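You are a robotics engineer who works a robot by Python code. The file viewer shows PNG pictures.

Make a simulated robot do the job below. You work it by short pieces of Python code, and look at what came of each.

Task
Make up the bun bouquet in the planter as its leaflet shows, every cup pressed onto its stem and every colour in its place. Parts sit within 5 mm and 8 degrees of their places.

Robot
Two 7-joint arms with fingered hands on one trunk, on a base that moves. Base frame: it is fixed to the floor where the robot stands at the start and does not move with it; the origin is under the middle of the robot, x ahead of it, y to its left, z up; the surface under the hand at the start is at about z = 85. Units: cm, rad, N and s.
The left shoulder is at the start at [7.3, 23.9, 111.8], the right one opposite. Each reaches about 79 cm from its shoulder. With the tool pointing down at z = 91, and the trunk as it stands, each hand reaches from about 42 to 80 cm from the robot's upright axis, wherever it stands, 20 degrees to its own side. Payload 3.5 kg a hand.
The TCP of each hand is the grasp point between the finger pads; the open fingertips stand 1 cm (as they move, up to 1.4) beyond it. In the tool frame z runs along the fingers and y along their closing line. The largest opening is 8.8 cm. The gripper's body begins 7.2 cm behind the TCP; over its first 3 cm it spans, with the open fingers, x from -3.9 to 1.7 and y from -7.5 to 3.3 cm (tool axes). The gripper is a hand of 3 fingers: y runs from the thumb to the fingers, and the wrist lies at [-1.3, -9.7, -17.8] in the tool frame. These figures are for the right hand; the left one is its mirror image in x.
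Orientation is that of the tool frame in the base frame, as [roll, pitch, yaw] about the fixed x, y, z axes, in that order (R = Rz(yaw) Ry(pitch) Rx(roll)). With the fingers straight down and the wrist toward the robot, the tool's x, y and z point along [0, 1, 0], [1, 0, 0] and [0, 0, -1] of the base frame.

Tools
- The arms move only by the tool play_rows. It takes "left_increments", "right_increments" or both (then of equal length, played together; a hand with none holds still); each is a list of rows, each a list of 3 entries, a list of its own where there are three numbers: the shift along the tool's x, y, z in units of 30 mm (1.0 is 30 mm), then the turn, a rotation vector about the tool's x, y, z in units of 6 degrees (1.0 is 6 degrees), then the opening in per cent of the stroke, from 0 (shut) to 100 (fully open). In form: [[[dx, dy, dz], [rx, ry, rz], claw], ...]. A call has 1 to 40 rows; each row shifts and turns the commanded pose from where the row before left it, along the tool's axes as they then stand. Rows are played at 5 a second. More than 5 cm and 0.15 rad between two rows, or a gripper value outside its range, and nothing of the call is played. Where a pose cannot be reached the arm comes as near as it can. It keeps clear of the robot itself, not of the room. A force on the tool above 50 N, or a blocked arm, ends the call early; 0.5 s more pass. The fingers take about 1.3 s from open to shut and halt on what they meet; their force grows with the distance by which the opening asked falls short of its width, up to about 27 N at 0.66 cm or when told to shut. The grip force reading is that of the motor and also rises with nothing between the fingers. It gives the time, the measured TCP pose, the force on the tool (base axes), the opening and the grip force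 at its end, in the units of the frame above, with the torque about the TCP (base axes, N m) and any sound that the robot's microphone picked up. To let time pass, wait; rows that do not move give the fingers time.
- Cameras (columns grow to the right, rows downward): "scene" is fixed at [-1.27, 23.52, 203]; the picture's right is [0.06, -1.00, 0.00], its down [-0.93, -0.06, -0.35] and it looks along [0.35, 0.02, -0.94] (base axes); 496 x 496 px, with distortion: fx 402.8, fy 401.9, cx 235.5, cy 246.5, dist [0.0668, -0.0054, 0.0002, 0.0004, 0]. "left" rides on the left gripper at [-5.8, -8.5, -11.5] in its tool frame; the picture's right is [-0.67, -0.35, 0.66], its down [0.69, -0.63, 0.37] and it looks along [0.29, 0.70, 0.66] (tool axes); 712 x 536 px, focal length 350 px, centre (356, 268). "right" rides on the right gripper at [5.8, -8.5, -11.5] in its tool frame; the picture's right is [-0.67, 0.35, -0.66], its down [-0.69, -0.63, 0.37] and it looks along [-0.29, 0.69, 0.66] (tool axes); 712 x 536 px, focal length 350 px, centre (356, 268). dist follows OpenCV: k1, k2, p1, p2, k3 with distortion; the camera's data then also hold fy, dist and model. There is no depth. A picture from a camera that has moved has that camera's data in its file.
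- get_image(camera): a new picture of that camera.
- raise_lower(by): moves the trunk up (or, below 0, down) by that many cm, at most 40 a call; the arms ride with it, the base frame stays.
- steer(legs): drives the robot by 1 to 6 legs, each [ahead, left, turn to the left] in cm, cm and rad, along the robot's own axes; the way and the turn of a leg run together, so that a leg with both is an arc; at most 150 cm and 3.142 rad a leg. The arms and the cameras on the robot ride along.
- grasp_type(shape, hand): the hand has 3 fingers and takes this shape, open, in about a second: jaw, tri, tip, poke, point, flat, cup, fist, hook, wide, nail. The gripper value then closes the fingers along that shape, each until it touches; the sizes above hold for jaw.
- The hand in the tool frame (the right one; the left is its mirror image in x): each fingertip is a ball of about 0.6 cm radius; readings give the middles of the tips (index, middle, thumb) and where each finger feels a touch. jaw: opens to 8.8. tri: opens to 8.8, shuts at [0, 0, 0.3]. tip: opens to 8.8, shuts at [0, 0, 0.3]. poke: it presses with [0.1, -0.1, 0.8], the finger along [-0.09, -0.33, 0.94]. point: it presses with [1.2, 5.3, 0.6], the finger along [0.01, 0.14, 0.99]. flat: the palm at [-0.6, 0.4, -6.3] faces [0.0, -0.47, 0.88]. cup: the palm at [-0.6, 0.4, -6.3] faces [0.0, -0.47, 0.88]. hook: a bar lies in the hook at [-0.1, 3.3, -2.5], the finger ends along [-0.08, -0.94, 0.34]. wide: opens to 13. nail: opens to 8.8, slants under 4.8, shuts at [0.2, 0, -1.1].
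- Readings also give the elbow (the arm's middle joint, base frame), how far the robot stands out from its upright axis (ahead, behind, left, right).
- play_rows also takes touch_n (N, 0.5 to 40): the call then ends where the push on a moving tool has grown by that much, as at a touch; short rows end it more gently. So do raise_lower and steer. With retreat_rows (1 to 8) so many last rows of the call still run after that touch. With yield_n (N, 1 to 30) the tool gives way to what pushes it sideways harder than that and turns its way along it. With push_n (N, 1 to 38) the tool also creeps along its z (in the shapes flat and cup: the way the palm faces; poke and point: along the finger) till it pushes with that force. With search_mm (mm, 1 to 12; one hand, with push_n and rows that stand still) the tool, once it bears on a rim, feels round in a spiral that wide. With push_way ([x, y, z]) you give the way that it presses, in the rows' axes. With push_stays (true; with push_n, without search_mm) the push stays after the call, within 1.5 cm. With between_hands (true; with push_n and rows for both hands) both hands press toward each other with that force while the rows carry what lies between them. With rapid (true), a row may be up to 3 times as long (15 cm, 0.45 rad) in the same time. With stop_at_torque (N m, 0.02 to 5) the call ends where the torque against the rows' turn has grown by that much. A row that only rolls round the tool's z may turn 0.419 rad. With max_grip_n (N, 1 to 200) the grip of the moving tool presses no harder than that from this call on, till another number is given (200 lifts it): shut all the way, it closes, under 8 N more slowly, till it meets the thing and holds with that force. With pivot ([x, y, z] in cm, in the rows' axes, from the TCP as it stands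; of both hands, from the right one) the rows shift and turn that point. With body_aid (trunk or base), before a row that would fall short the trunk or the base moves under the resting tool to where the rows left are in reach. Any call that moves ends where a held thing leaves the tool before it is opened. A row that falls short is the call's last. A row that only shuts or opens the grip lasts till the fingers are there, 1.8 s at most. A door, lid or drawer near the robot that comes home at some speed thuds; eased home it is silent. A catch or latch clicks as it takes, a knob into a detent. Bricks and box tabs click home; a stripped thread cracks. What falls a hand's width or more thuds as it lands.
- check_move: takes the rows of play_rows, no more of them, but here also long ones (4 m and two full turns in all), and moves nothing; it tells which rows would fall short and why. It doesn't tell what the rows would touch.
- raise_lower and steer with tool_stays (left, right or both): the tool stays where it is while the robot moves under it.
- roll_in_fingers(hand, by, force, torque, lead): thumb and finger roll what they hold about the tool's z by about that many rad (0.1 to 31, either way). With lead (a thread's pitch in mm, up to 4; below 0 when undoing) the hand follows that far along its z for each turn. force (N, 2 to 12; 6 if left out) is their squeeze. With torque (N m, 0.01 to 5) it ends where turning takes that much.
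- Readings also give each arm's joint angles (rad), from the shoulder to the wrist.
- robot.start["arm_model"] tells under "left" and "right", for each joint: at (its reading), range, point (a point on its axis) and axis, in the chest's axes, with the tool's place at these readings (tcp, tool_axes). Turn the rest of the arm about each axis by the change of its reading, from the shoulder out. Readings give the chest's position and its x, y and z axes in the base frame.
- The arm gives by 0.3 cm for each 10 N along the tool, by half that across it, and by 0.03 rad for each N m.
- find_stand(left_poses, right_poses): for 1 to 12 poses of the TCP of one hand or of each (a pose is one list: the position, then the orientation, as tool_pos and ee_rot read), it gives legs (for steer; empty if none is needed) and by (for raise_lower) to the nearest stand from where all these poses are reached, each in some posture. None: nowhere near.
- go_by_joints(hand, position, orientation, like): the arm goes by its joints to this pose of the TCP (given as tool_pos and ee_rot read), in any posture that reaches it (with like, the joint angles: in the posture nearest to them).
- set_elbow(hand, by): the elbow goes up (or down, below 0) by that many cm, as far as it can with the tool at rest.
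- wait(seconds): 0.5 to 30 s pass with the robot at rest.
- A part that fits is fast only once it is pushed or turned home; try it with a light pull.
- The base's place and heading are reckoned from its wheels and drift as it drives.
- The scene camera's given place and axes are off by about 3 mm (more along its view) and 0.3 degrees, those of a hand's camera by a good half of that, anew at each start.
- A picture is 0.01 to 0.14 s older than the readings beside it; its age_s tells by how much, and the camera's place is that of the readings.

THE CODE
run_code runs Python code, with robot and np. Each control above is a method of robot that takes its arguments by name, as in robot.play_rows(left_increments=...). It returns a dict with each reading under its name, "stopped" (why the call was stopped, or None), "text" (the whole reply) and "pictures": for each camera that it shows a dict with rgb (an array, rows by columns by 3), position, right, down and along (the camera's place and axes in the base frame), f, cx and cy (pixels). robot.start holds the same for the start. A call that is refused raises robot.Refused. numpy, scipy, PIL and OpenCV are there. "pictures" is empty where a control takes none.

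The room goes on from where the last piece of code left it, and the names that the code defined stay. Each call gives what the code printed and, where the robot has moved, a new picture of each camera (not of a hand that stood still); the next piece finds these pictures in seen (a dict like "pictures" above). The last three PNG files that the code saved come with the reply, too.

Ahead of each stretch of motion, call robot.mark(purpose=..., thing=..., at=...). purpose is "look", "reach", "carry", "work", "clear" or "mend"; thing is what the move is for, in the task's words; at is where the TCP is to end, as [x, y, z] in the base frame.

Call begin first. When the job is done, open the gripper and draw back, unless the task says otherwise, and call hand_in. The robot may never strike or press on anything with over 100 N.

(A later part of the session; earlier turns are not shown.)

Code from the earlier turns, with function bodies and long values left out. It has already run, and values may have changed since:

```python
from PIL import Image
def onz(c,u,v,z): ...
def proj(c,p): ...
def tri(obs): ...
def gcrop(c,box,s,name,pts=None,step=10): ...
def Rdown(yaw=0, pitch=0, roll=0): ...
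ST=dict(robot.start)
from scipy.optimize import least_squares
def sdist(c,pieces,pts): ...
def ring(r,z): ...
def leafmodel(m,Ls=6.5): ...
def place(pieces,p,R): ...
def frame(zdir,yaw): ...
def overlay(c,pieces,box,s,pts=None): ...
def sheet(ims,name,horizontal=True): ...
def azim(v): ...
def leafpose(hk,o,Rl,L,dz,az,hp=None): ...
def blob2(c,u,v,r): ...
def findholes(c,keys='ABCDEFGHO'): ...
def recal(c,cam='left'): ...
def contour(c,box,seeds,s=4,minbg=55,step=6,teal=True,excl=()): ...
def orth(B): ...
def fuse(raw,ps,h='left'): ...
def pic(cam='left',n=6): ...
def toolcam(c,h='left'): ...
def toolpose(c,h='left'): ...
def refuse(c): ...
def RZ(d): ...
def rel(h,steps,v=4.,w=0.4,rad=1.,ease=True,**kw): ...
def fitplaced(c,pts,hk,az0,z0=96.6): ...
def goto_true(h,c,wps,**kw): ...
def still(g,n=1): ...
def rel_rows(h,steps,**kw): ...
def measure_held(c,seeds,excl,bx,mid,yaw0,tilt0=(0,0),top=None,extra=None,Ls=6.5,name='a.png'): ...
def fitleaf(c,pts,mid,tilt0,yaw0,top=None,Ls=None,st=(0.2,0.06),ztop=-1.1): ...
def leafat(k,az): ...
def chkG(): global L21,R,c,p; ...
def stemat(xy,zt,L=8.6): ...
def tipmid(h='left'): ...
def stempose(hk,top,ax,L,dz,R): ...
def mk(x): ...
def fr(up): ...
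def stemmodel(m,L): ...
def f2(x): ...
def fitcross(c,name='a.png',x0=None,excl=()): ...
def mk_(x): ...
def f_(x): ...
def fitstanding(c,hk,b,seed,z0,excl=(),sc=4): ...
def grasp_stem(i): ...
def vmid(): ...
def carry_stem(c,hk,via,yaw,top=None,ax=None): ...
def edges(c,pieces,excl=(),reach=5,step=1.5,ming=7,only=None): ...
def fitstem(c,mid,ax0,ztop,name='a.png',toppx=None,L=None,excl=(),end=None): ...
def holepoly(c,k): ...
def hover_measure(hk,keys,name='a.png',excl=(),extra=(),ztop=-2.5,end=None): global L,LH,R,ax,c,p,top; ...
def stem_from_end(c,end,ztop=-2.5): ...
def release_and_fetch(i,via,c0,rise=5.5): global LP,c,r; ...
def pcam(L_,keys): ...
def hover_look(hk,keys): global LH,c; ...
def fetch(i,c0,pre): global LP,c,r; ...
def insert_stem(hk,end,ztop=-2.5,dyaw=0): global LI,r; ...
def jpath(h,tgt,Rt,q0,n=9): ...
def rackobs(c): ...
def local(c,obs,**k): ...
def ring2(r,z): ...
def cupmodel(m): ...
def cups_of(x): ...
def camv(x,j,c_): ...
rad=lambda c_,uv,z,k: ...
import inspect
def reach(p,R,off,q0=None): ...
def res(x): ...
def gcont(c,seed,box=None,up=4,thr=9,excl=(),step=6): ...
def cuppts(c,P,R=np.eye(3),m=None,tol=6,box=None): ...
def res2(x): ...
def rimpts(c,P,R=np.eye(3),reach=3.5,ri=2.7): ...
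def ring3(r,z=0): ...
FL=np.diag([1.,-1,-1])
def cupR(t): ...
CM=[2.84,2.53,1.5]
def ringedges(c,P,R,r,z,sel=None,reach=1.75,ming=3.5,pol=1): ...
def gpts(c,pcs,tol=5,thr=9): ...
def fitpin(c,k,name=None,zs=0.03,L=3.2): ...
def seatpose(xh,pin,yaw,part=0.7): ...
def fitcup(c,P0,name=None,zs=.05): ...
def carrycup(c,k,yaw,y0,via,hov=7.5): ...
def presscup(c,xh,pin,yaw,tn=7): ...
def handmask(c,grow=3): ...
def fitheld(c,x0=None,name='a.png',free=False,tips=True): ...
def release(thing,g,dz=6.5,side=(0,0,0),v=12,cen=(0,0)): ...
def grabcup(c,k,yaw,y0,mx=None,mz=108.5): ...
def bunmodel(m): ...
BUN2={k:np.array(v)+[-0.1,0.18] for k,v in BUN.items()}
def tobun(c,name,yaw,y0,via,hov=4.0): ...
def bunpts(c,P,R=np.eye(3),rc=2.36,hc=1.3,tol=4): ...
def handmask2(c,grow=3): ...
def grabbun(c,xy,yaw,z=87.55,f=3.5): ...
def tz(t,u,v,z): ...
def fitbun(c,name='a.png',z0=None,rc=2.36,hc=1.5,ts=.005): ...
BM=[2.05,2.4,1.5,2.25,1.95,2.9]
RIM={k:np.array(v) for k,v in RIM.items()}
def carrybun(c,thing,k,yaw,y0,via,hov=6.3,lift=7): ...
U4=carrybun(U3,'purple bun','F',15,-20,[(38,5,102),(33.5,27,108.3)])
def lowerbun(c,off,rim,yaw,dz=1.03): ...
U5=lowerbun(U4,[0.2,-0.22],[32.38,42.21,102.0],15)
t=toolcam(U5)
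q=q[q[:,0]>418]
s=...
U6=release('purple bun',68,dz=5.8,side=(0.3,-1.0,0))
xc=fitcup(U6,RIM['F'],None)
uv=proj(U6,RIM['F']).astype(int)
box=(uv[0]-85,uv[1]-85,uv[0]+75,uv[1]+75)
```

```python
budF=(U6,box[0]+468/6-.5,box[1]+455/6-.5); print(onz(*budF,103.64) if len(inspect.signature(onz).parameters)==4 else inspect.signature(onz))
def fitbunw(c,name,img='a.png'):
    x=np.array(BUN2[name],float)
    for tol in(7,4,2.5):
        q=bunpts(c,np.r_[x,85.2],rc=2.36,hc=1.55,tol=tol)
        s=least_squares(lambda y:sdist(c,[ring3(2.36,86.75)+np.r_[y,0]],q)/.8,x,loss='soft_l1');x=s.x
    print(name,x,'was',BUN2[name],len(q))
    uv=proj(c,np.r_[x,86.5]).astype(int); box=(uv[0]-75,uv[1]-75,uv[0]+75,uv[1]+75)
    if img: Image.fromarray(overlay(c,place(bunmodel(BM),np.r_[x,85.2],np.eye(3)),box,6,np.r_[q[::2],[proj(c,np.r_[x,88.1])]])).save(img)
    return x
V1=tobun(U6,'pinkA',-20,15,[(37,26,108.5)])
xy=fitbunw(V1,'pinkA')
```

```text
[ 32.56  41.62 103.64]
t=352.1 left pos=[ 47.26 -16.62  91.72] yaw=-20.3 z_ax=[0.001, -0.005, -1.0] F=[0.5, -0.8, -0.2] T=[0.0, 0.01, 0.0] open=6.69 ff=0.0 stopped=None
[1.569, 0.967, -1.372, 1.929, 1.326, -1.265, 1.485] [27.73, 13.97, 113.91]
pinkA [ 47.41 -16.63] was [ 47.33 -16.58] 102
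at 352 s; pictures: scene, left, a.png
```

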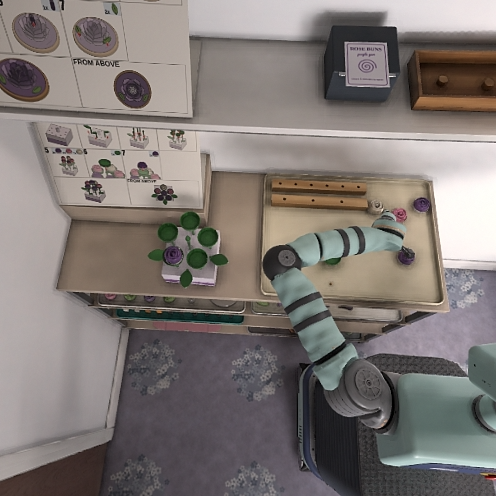

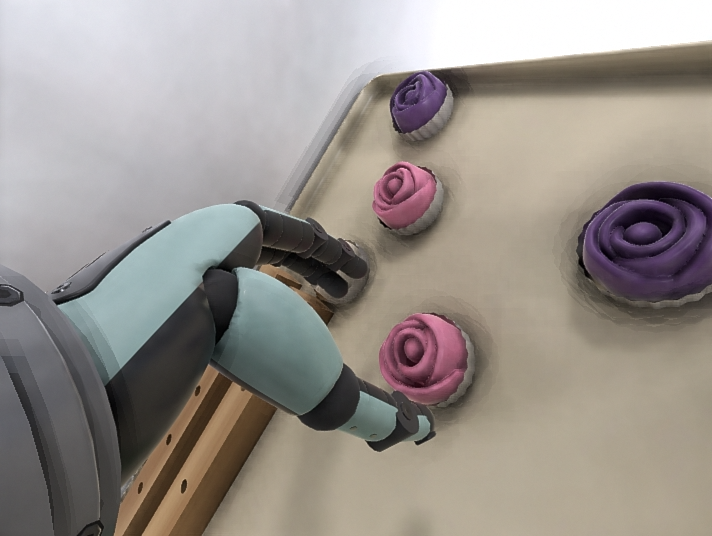

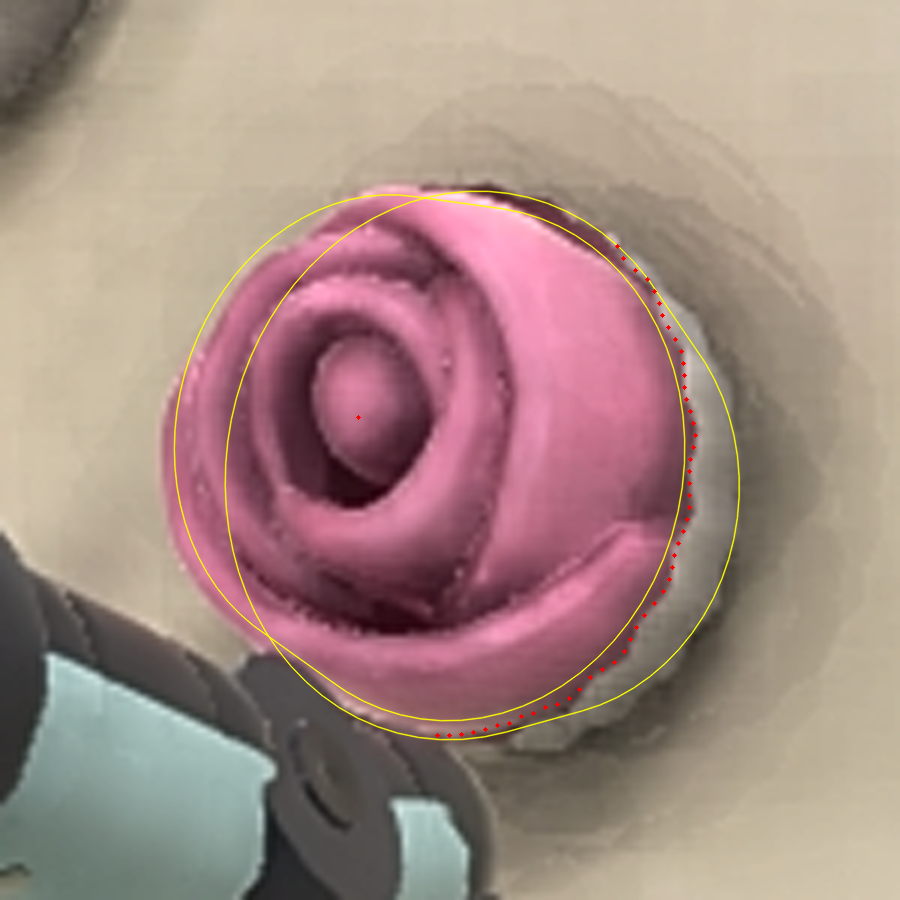

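```python
def grabbun(c,xy,yaw,z=87.12,f=3.5):
    R=Rdown(yaw); tg=np.r_[xy,z]+R@[-0.0,0.18,0]
    r=goto_true('left',c,[(tg+[0,0,2.0],R,74),(tg,R,71,5)],v=7,rad=1,extra=still(0),max_grip_n=f)
    if r is None: return None
    if r.get('heard'): print('HEARD',r['heard'])
    c=pic('left'); F=np.array(ST['left_fingertips']);T=np.array(ST['left_touch']); print(toolpose(c)[0],F.tolist(),T.tolist())
    ok=T.shape==(3,3) and (T[:,2]-F[:,2]).mean()<0.15; print('sound grip',ok); return c,ok
V2,ok=grabbun(V1,xy-[0.05,0],-20)
z0=toolpose(V2)[0][2]-85.2; xb=fitbun(V2,z0=z0,name='c.png')
if ok:
    V3=carrybun(V2,'pink bun','H',15,-20,[(43,5,102),(41,27,108.8),(39.8,38.5,108.8)])
    xb=fitbun(V3,z0=z0); xc=fitcup(V3,RIM['H'],'b.png')
```

```text
t=355.0 left pos=[ 47.47 -16.48  87.18] yaw=-19.8 z_ax=[-0.001, -0.004, -1.0] F=[-0.3, 0.2, 0.1] T=[0.0, -0.02, 0.02] open=4.38 ff=3.4 stopped=None
[ 47.58 -16.49  87.18] [[-0.75, 2.79, 0.42], [0.7, 2.66, 0.29], [0.0, -2.92, 0.28]] [[-0.7, 2.29, 0.3], [0.5, 2.33, 0.31], [-0.04, -2.44, 0.26]]
sound grip True
bun base in tool [-0.16 -0.04  1.97] tilt [-0.   -0.03] 94 cost 4.6
t=360.9 left pos=[ 39.27  43.77 108.46] yaw=14.9 z_ax=[-0.004, 0.008, -1.0] F=[0.0, -0.4, -0.7] T=[-0.04, 0.02, -0.01] open=4.29 ff=3.4 stopped=None
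[1.424, 1.902, -1.258, 1.08, 2.32, -1.262, 0.133] [5.17, 27.5, 121.55] [[-0.69, 2.72, 0.29], [0.7, 2.66, 0.29], [-0.05, -2.9, 0.17]] [[-0.67, 2.34, 0.22], [0.47, 2.32, 0.29], [-0.11, -2.4, 0.22]]
bun base in tool [-0.12 -0.02  1.95] tilt [ 0.03 -0.03] 92 cost 5.0
cup rim [ 39.29  44.07 101.93] tilt [-0.94  1.07] n 99 78 cost 22.9
at 361 s; pictures: scene, left, c.png, a.png, b.png
```

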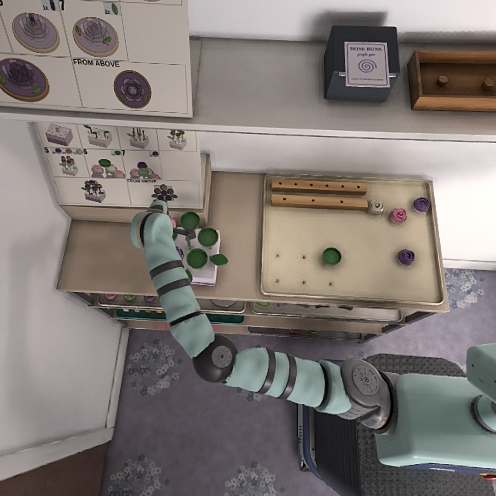

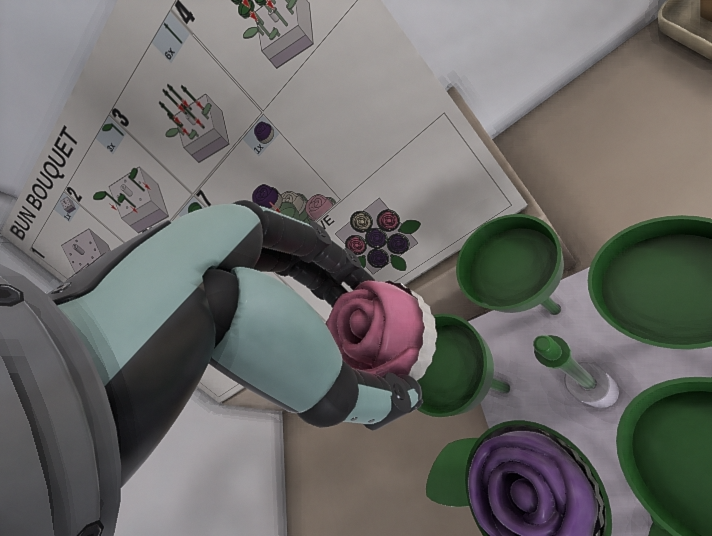

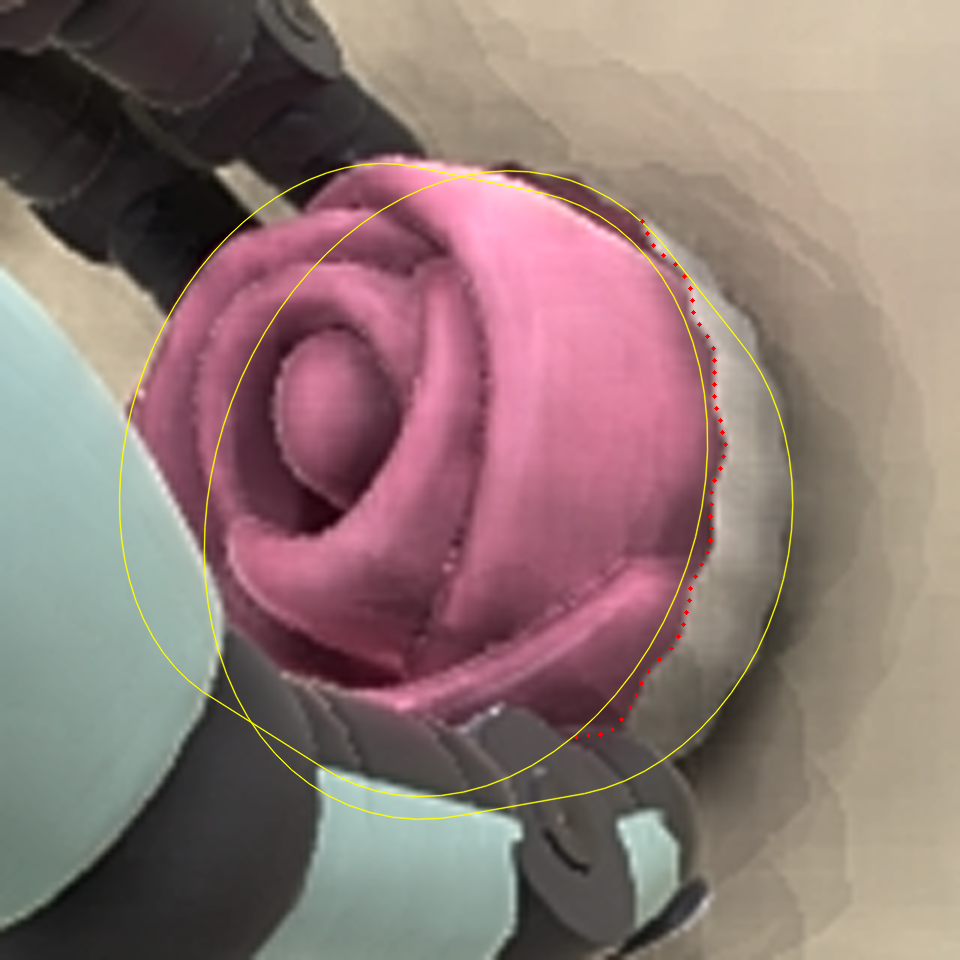

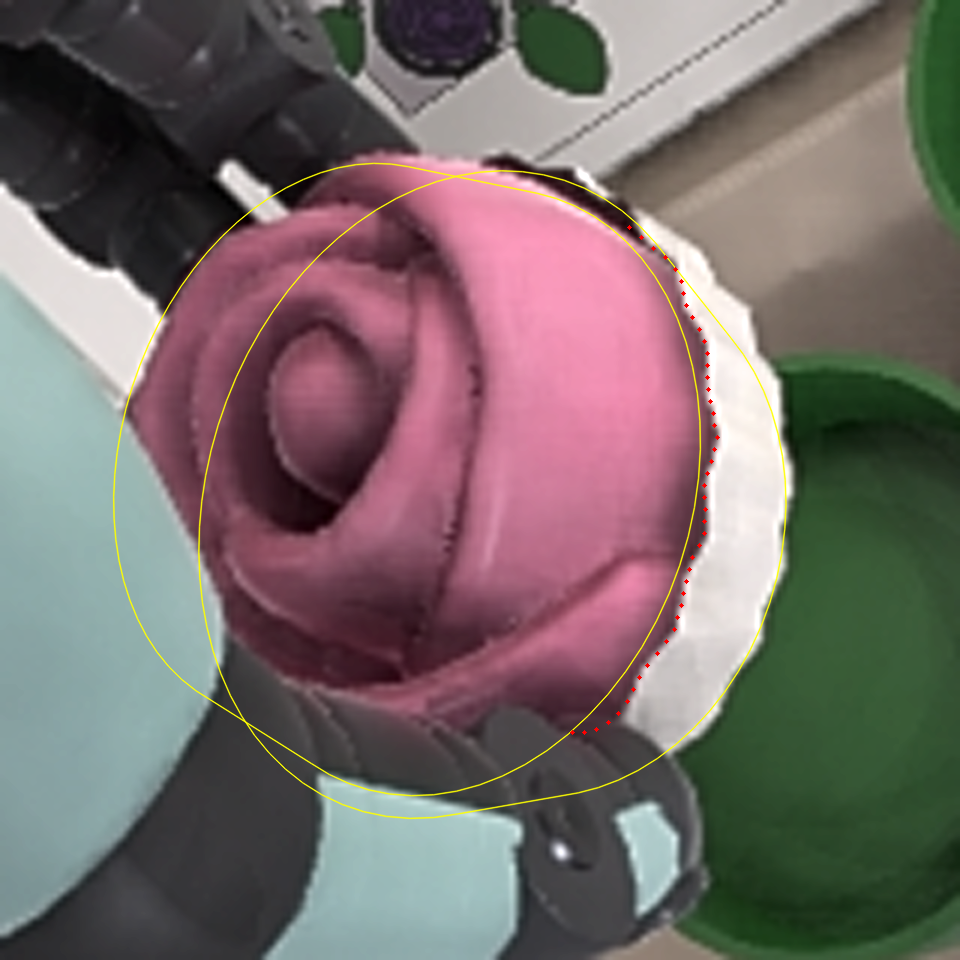

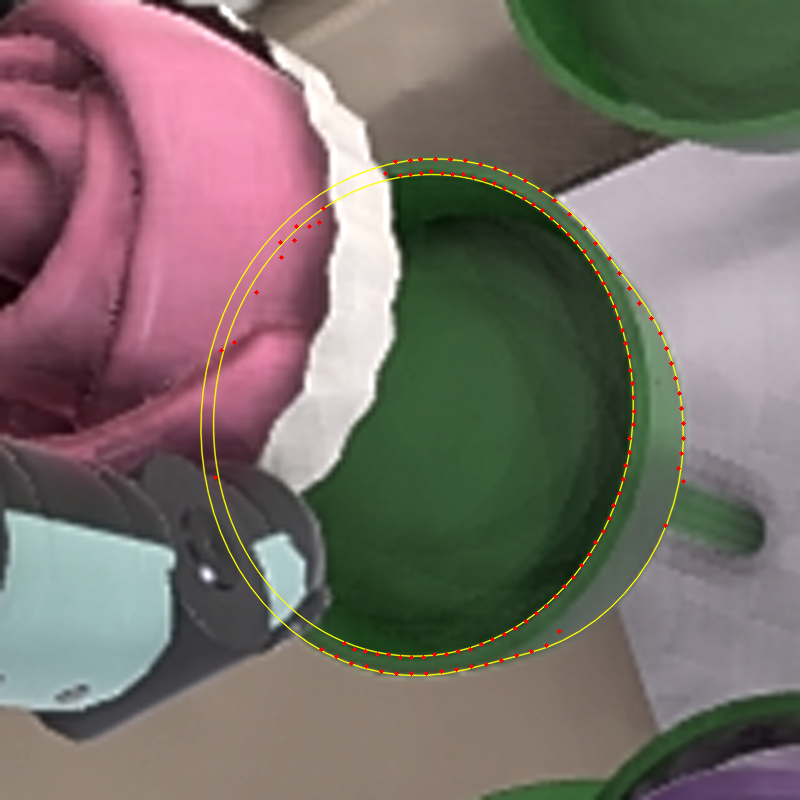

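```python
gcrop(V3,(455,410,625,536),6,'b.png')
def cupintool(c,off):
    t=toolcam(c); q=cuppts(t,np.array([off[0],off[1],1.0]),FL,tol=5); q=q[q[:,0]>418]
    s=least_squares(lambda y:np.r_[sdist(t,place(cupmodel(CM),y,FL),q)/.5/np.sqrt(len(q)/20),(y[2]-1.0)/.15],[off[0],off[1],1.0],loss='soft_l1');print('cup rim in tool',s.x,len(q))
    Image.fromarray(overlay(t,place(cupmodel(CM)+[ring3(2.65)],s.x,FL),(305,255,465,415),6,q[::2])).save('a.png'); return s.x
V4=lowerbun(V3,[-0.12,0.0],xc[:3],15,dz=0.98)
ct=cupintool(V4,xb)
```

```text
t=364.3 left pos=[ 39.39  44.19 103.04] yaw=15.3 z_ax=[-0.001, -0.003, -1.0] F=[0.4, 0.2, 1.5] T=[-0.01, 0.01, -0.02] open=4.29 ff=3.8 stopped=None
HEARD None off target [0.11 0.03 0.05] [[-0.73, 2.31, 0.27], [0.66, 2.42, 0.49], [-0.04, -2.42, 0.34]]
cup rim in tool [0.   0.11 1.31] 74
at 364 s; pictures: scene, left, b.png, a.png
```

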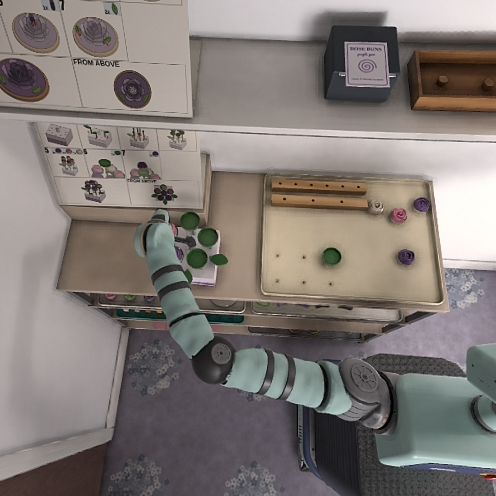

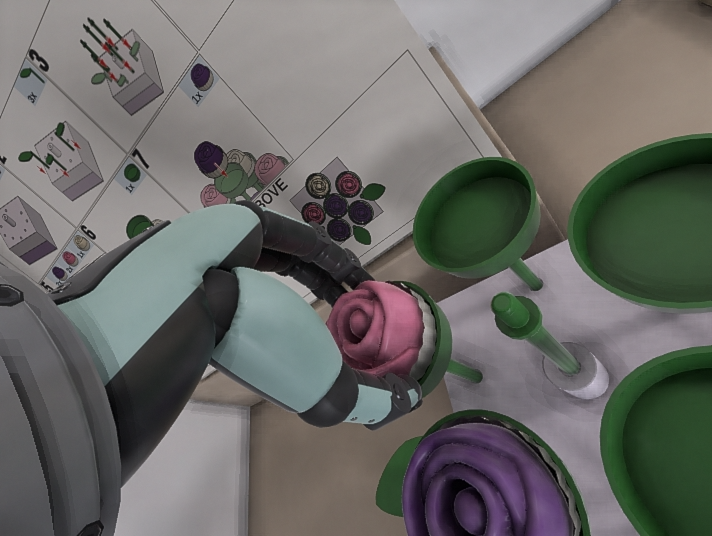

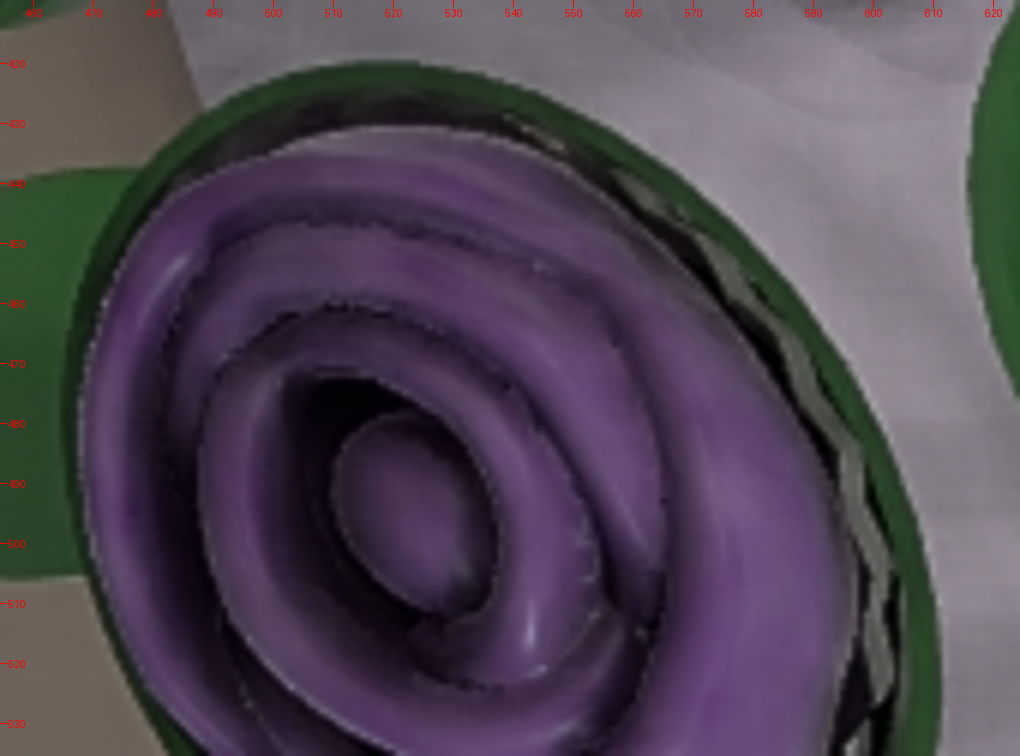

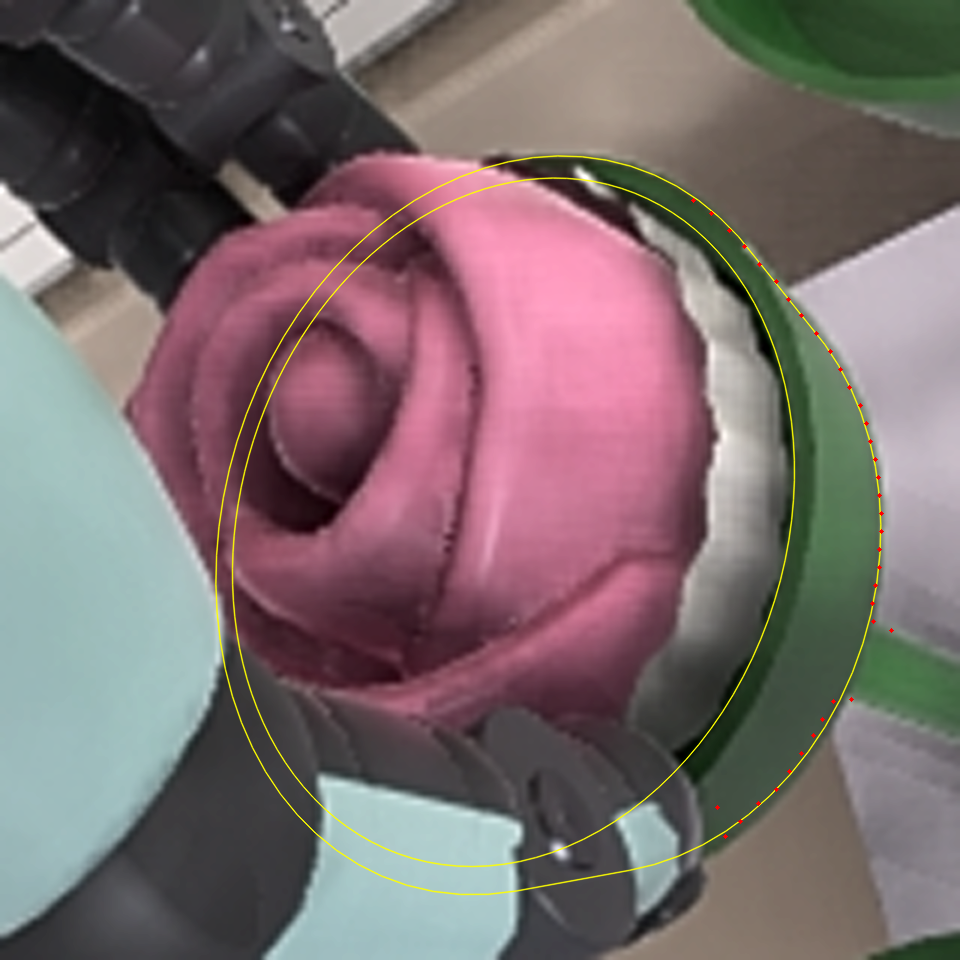

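```python
print('F bud',tri([budF,(V3,523.3,495.5)]))
V5=release('pink bun',68,dz=5.8,side=(0.3,-1.0,0))
uv=proj(V5,RIM['H']).astype(int); gcrop(V5,(uv[0]-85,uv[1]-85,uv[0]+75,uv[1]+75),5,'b.png')
W1=tobun(V5,'cream',-8,15,[(42,28,108.8),(52,0,101)])
uv=proj(W1,np.r_[BUN2['cream'],86.5]).astype(int); box=(uv[0]-75,uv[1]-75,uv[0]+75,uv[1]+75);print(box)
Image.fromarray(overlay(W1,place(bunmodel(BM),np.r_[BUN2['cream'],85.2],np.eye(3)),box,6,proj(W1,np.r_[BUN2['cream'],88.1]))).save('a.png')
```

```text
F bud (array([ 32.54,  41.58, 103.7 ]), [0.01, 0.01])
t=366.8 left pos=[ 39.63  43.05 108.8 ] yaw=15.3 z_ax=[-0.001, -0.001, -1.0] F=[0.6, -0.4, 0.1] T=[-0.02, -0.01, -0.02] open=5.79 ff=0.0 stopped=None
t=371.9 left pos=[ 57.54 -17.69  91.68] yaw=-8.1 z_ax=[0.002, -0.005, -1.0] F=[0.4, -0.1, 0.6] T=[0.0, 0.0, -0.04] open=6.54 ff=0.1 stopped=None
[1.562, 0.717, -1.288, 1.428, 1.356, -1.316, 1.403] [30.47, 7.89, 111.64]
(np.int64(351), np.int64(280), np.int64(501), np.int64(430))
at 372 s; pictures: scene, left, b.png, a.png
```

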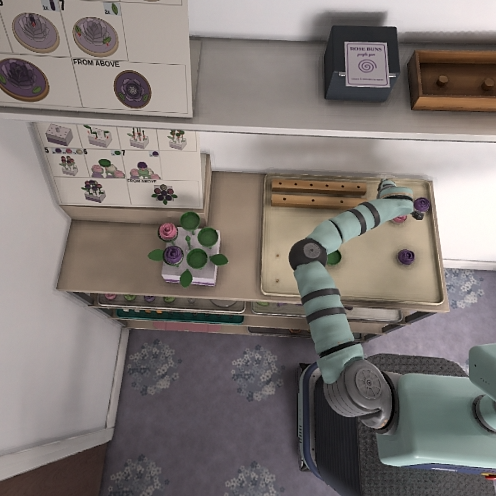

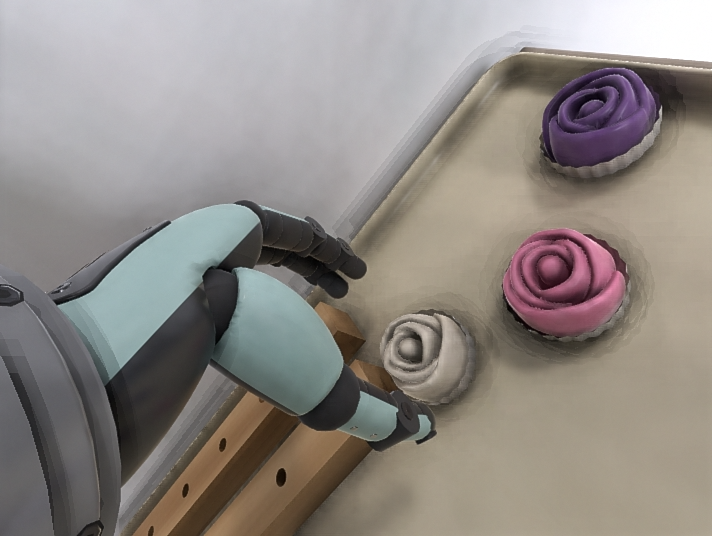

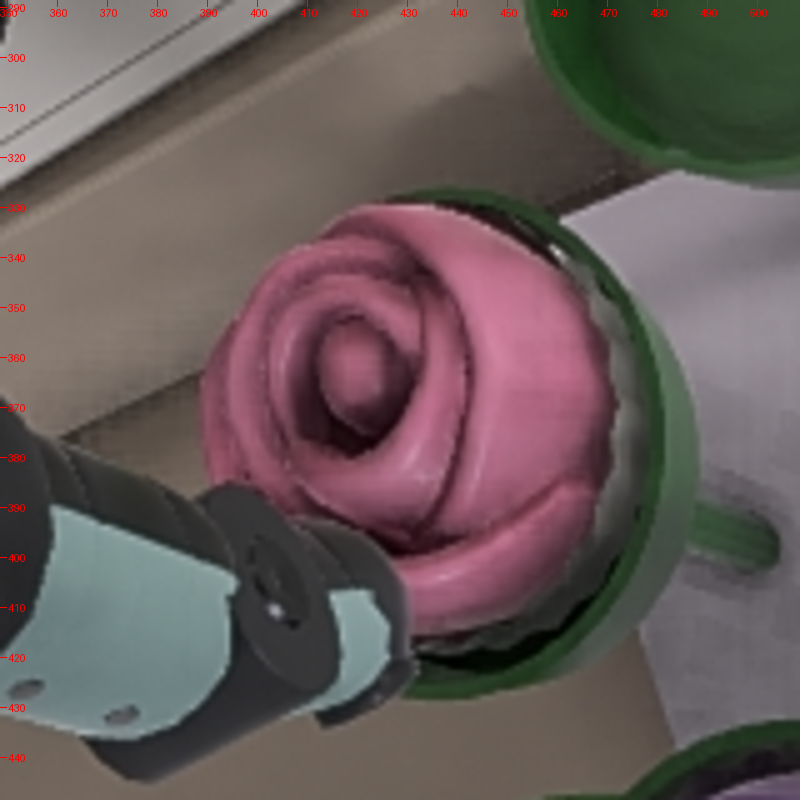

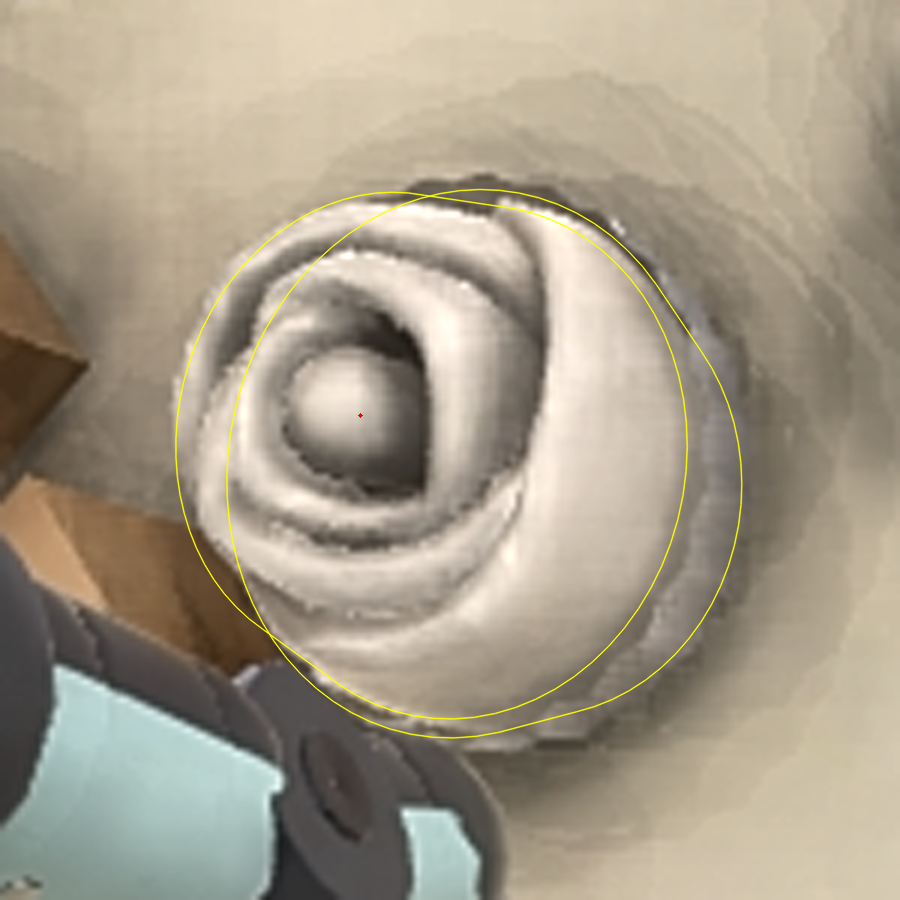

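```python
W2,ok=grabbun(W1,[57.7,-17.77],-8)
z0=toolpose(W2)[0][2]-85.2
if ok:
    W3=carrybun(W2,'cream bun','A',35,-8,[(52,3,102),(44,27,108.5)])
    F=np.array(ST['left_fingertips']); yc=((F[0,1]+F[1,1])/2+F[2,1])/2+.05; print(z0,yc)
    Image.fromarray(overlay(toolcam(W3),place(bunmodel(BM),[0,yc,z0],FL),(305,255,465,415),6,proj(toolcam(W3),np.array([0,yc,z0-2.9])))).save('a.png')
    xc=fitcup(W3,RIM['A'],'b.png')
```

```text
t=374.6 left pos=[ 57.81 -17.68  87.19] yaw=-8.1 z_ax=[-0.001, 0.006, -1.0] F=[0.1, -0.4, 0.4] T=[0.0, 0.01, 0.01] open=4.32 ff=3.4 stopped=None
[ 57.88 -17.68  87.16] [[-0.81, 2.69, 0.39], [0.64, 2.77, 0.4], [0.0, -3.04, 0.32]] [[-0.85, 2.21, 0.29], [0.51, 2.3, 0.41], [-0.02, -2.47, 0.28]]
sound grip True
t=379.7 left pos=[ 42.45  38.44 108.08] yaw=35.3 z_ax=[0.004, -0.002, -1.0] F=[-0.1, -0.3, -0.8] T=[-0.02, -0.01, 0.0] open=4.32 ff=3.9 stopped=None
[1.4, 1.876, -1.164, 1.372, 1.902, -1.312, 0.913] [5.67, 27.47, 122.02] [[-0.71, 2.77, 0.4], [0.64, 2.69, 0.32], [0.0, -2.89, 0.31]] [[-0.72, 2.27, 0.36], [0.43, 2.32, 0.29], [0.11, -2.53, 0.41]]
1.9639299029511932 -0.03000000000000007
cup rim [ 42.99  38.5  101.93] tilt [-0.02  0.59] n 112 74 cost 12.9
at 380 s; pictures: scene, left, a.png, b.png
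```

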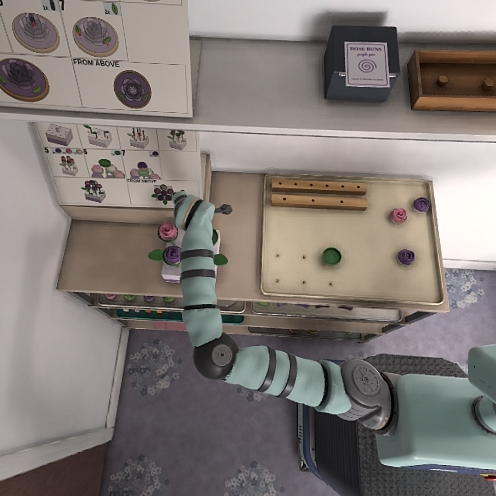

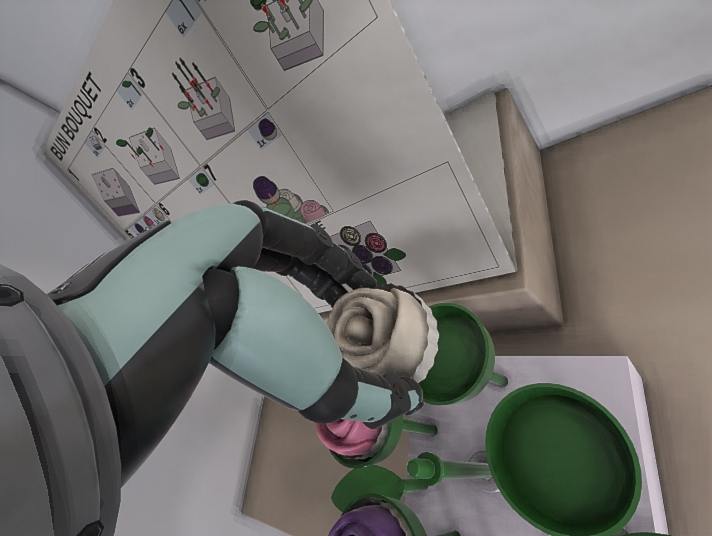

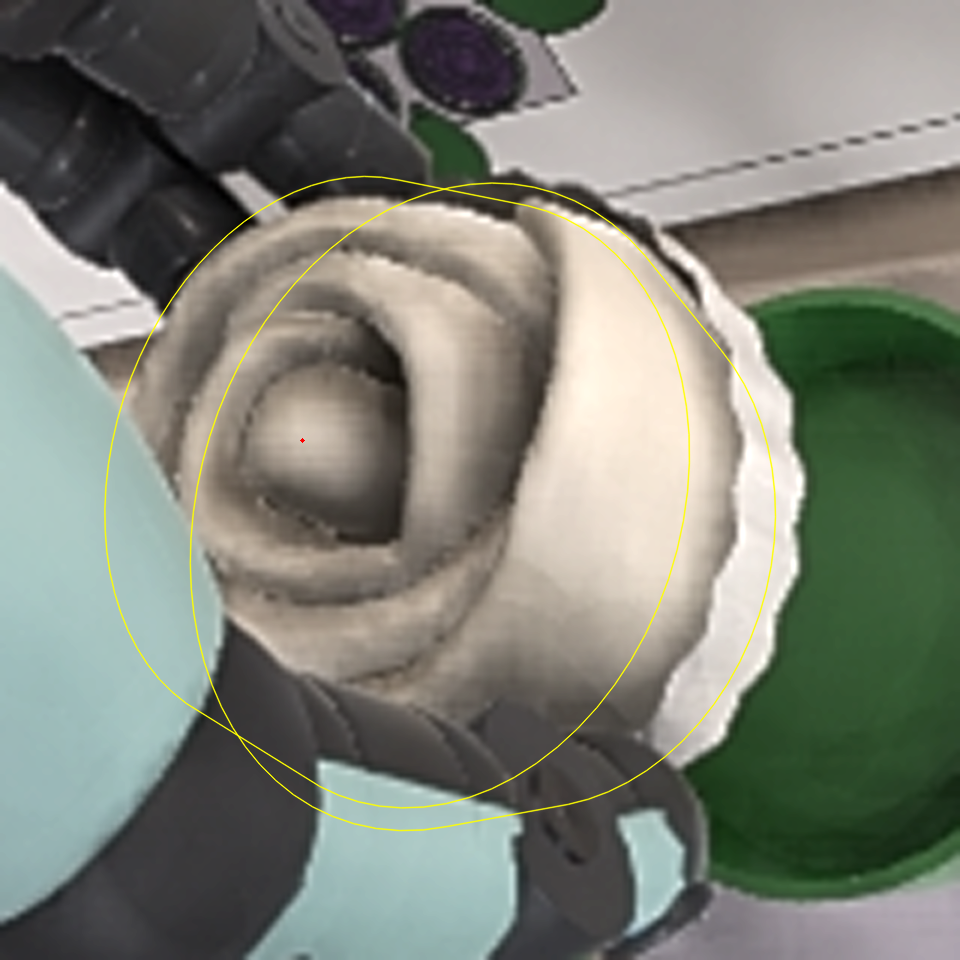

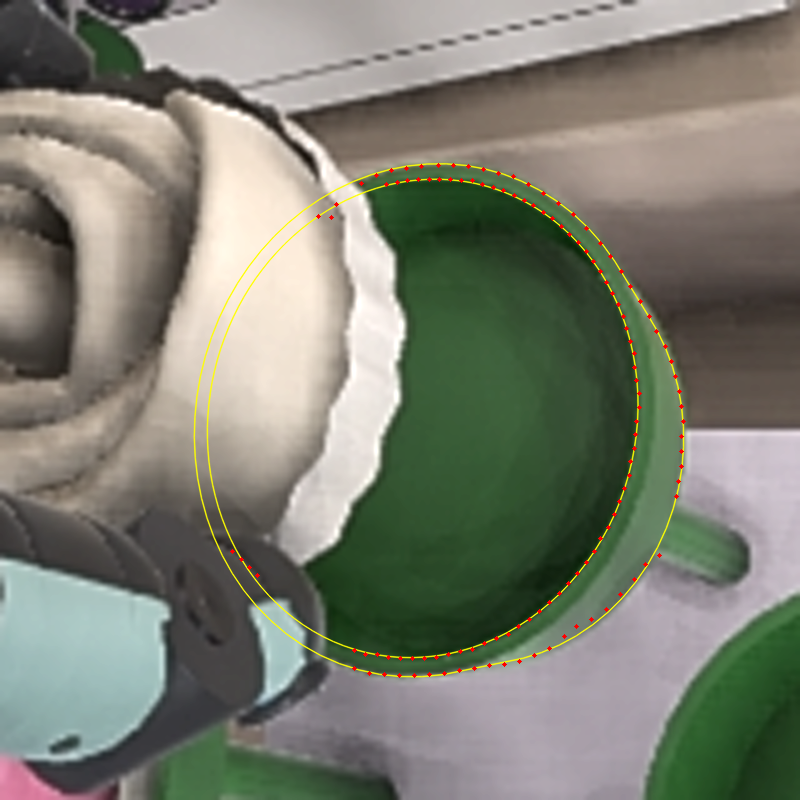

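```python
W4=lowerbun(W3,[-0.22,0.0],xc[:3],35,dz=0.95)
ct=cupintool(W4,[-0.22,0.0])
```

```text
t=383.1 left pos=[ 42.9   38.61 102.92] yaw=34.8 z_ax=[-0.0, -0.004, -1.0] F=[0.7, 0.6, -0.7] T=[-0.01, -0.02, 0.01] open=4.23 ff=3.6 stopped=stopped in row 14 (left hand): the force on the tool changed by as much as was asked; the commanded pose now lies on the row's line, as far along as the tool got
HEARD None off target [ 0.09 -0.02  0.02] [[-0.65, 2.28, 0.38], [0.65, 2.29, 0.37], [0.0, -2.55, 0.24]]
cup rim in tool [-0.11  0.19  1.5 ] 77
at 383 s; pictures: scene, left, a.png
```

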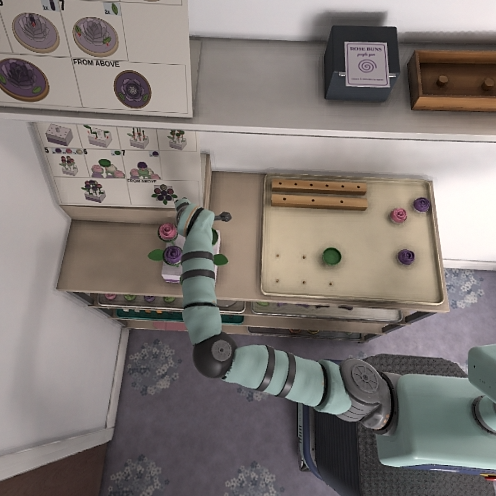

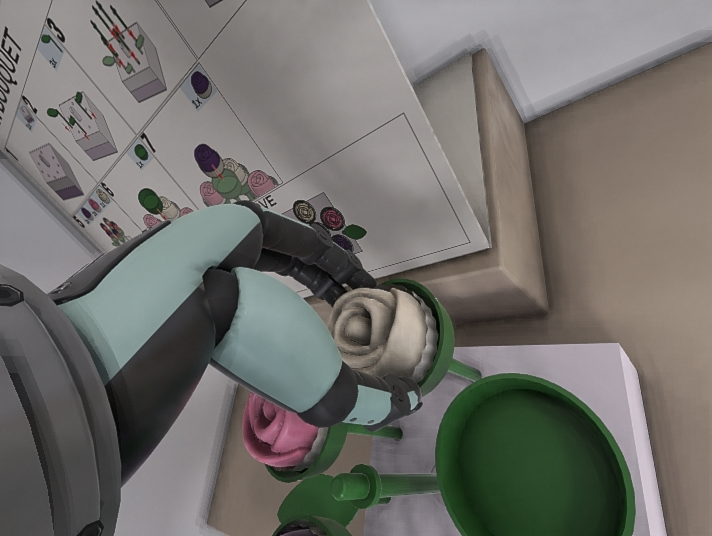

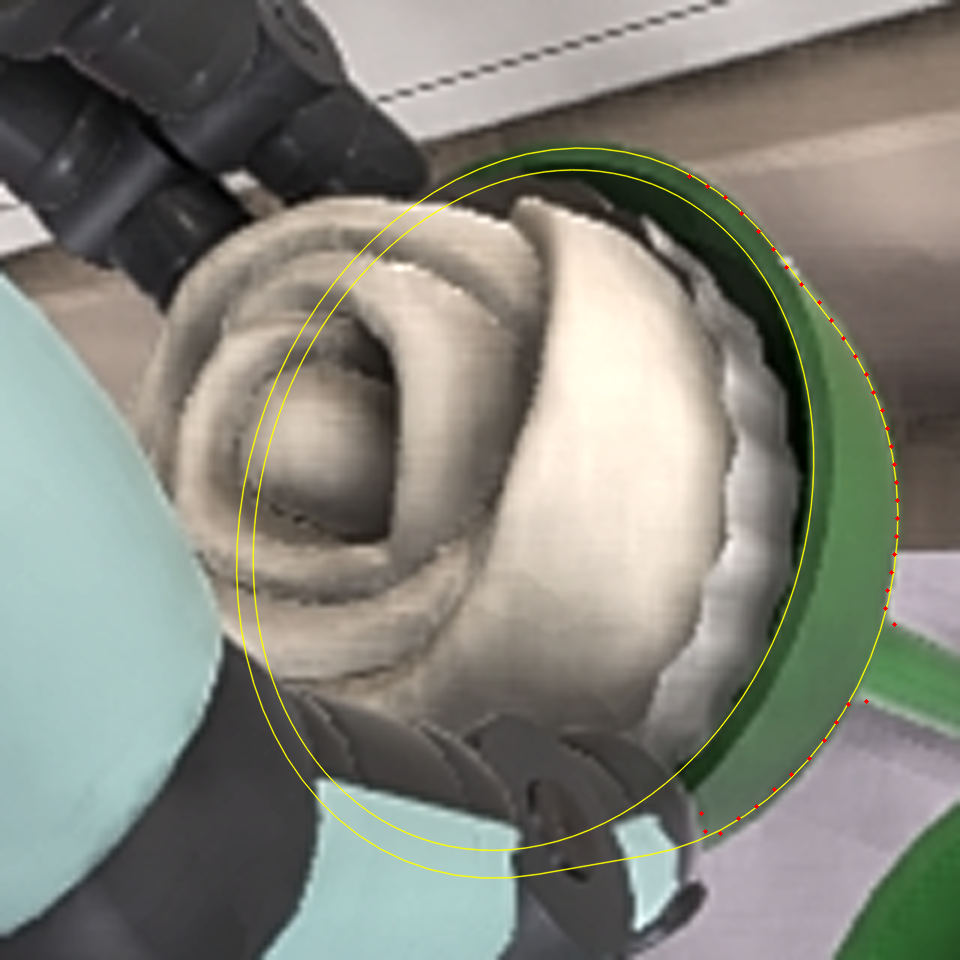

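```python
W5=release('cream bun',68,dz=5.8,side=(0.3,-1.0,0))
uv=proj(W5,RIM['A']).astype(int); gcrop(W5,(uv[0]-150,uv[1]-85,uv[0]+75,min(uv[1]+150,536)),4,'b.png')
X1=tobun(W5,'pinkB',-20,35,[(44,27,108.5),(50,-4,101)])
xy=fitbunw(X1,'pinkB')
```

```text
t=386.1 left pos=[ 43.27  37.62 108.71] yaw=34.8 z_ax=[-0.0, -0.004, -1.0] F=[0.6, 0.8, 0.6] T=[0.03, 0.01, -0.01] open=6.03 ff=0.1 stopped=None
t=391.2 left pos=[ 55.11 -24.72  91.56] yaw=-19.8 z_ax=[0.0, -0.0, -1.0] F=[-0.4, 0.1, -1.0] T=[-0.04, 0.0, -0.01] open=6.71 ff=0.0 stopped=None
[1.546, 0.586, -1.222, 1.407, 1.349, -1.319, 1.264] [31.33, 4.36, 110.17]
pinkB [ 55.11 -24.66] was [ 55.03 -24.6 ] 106
at 391 s; pictures: scene, left, b.png, a.png
```

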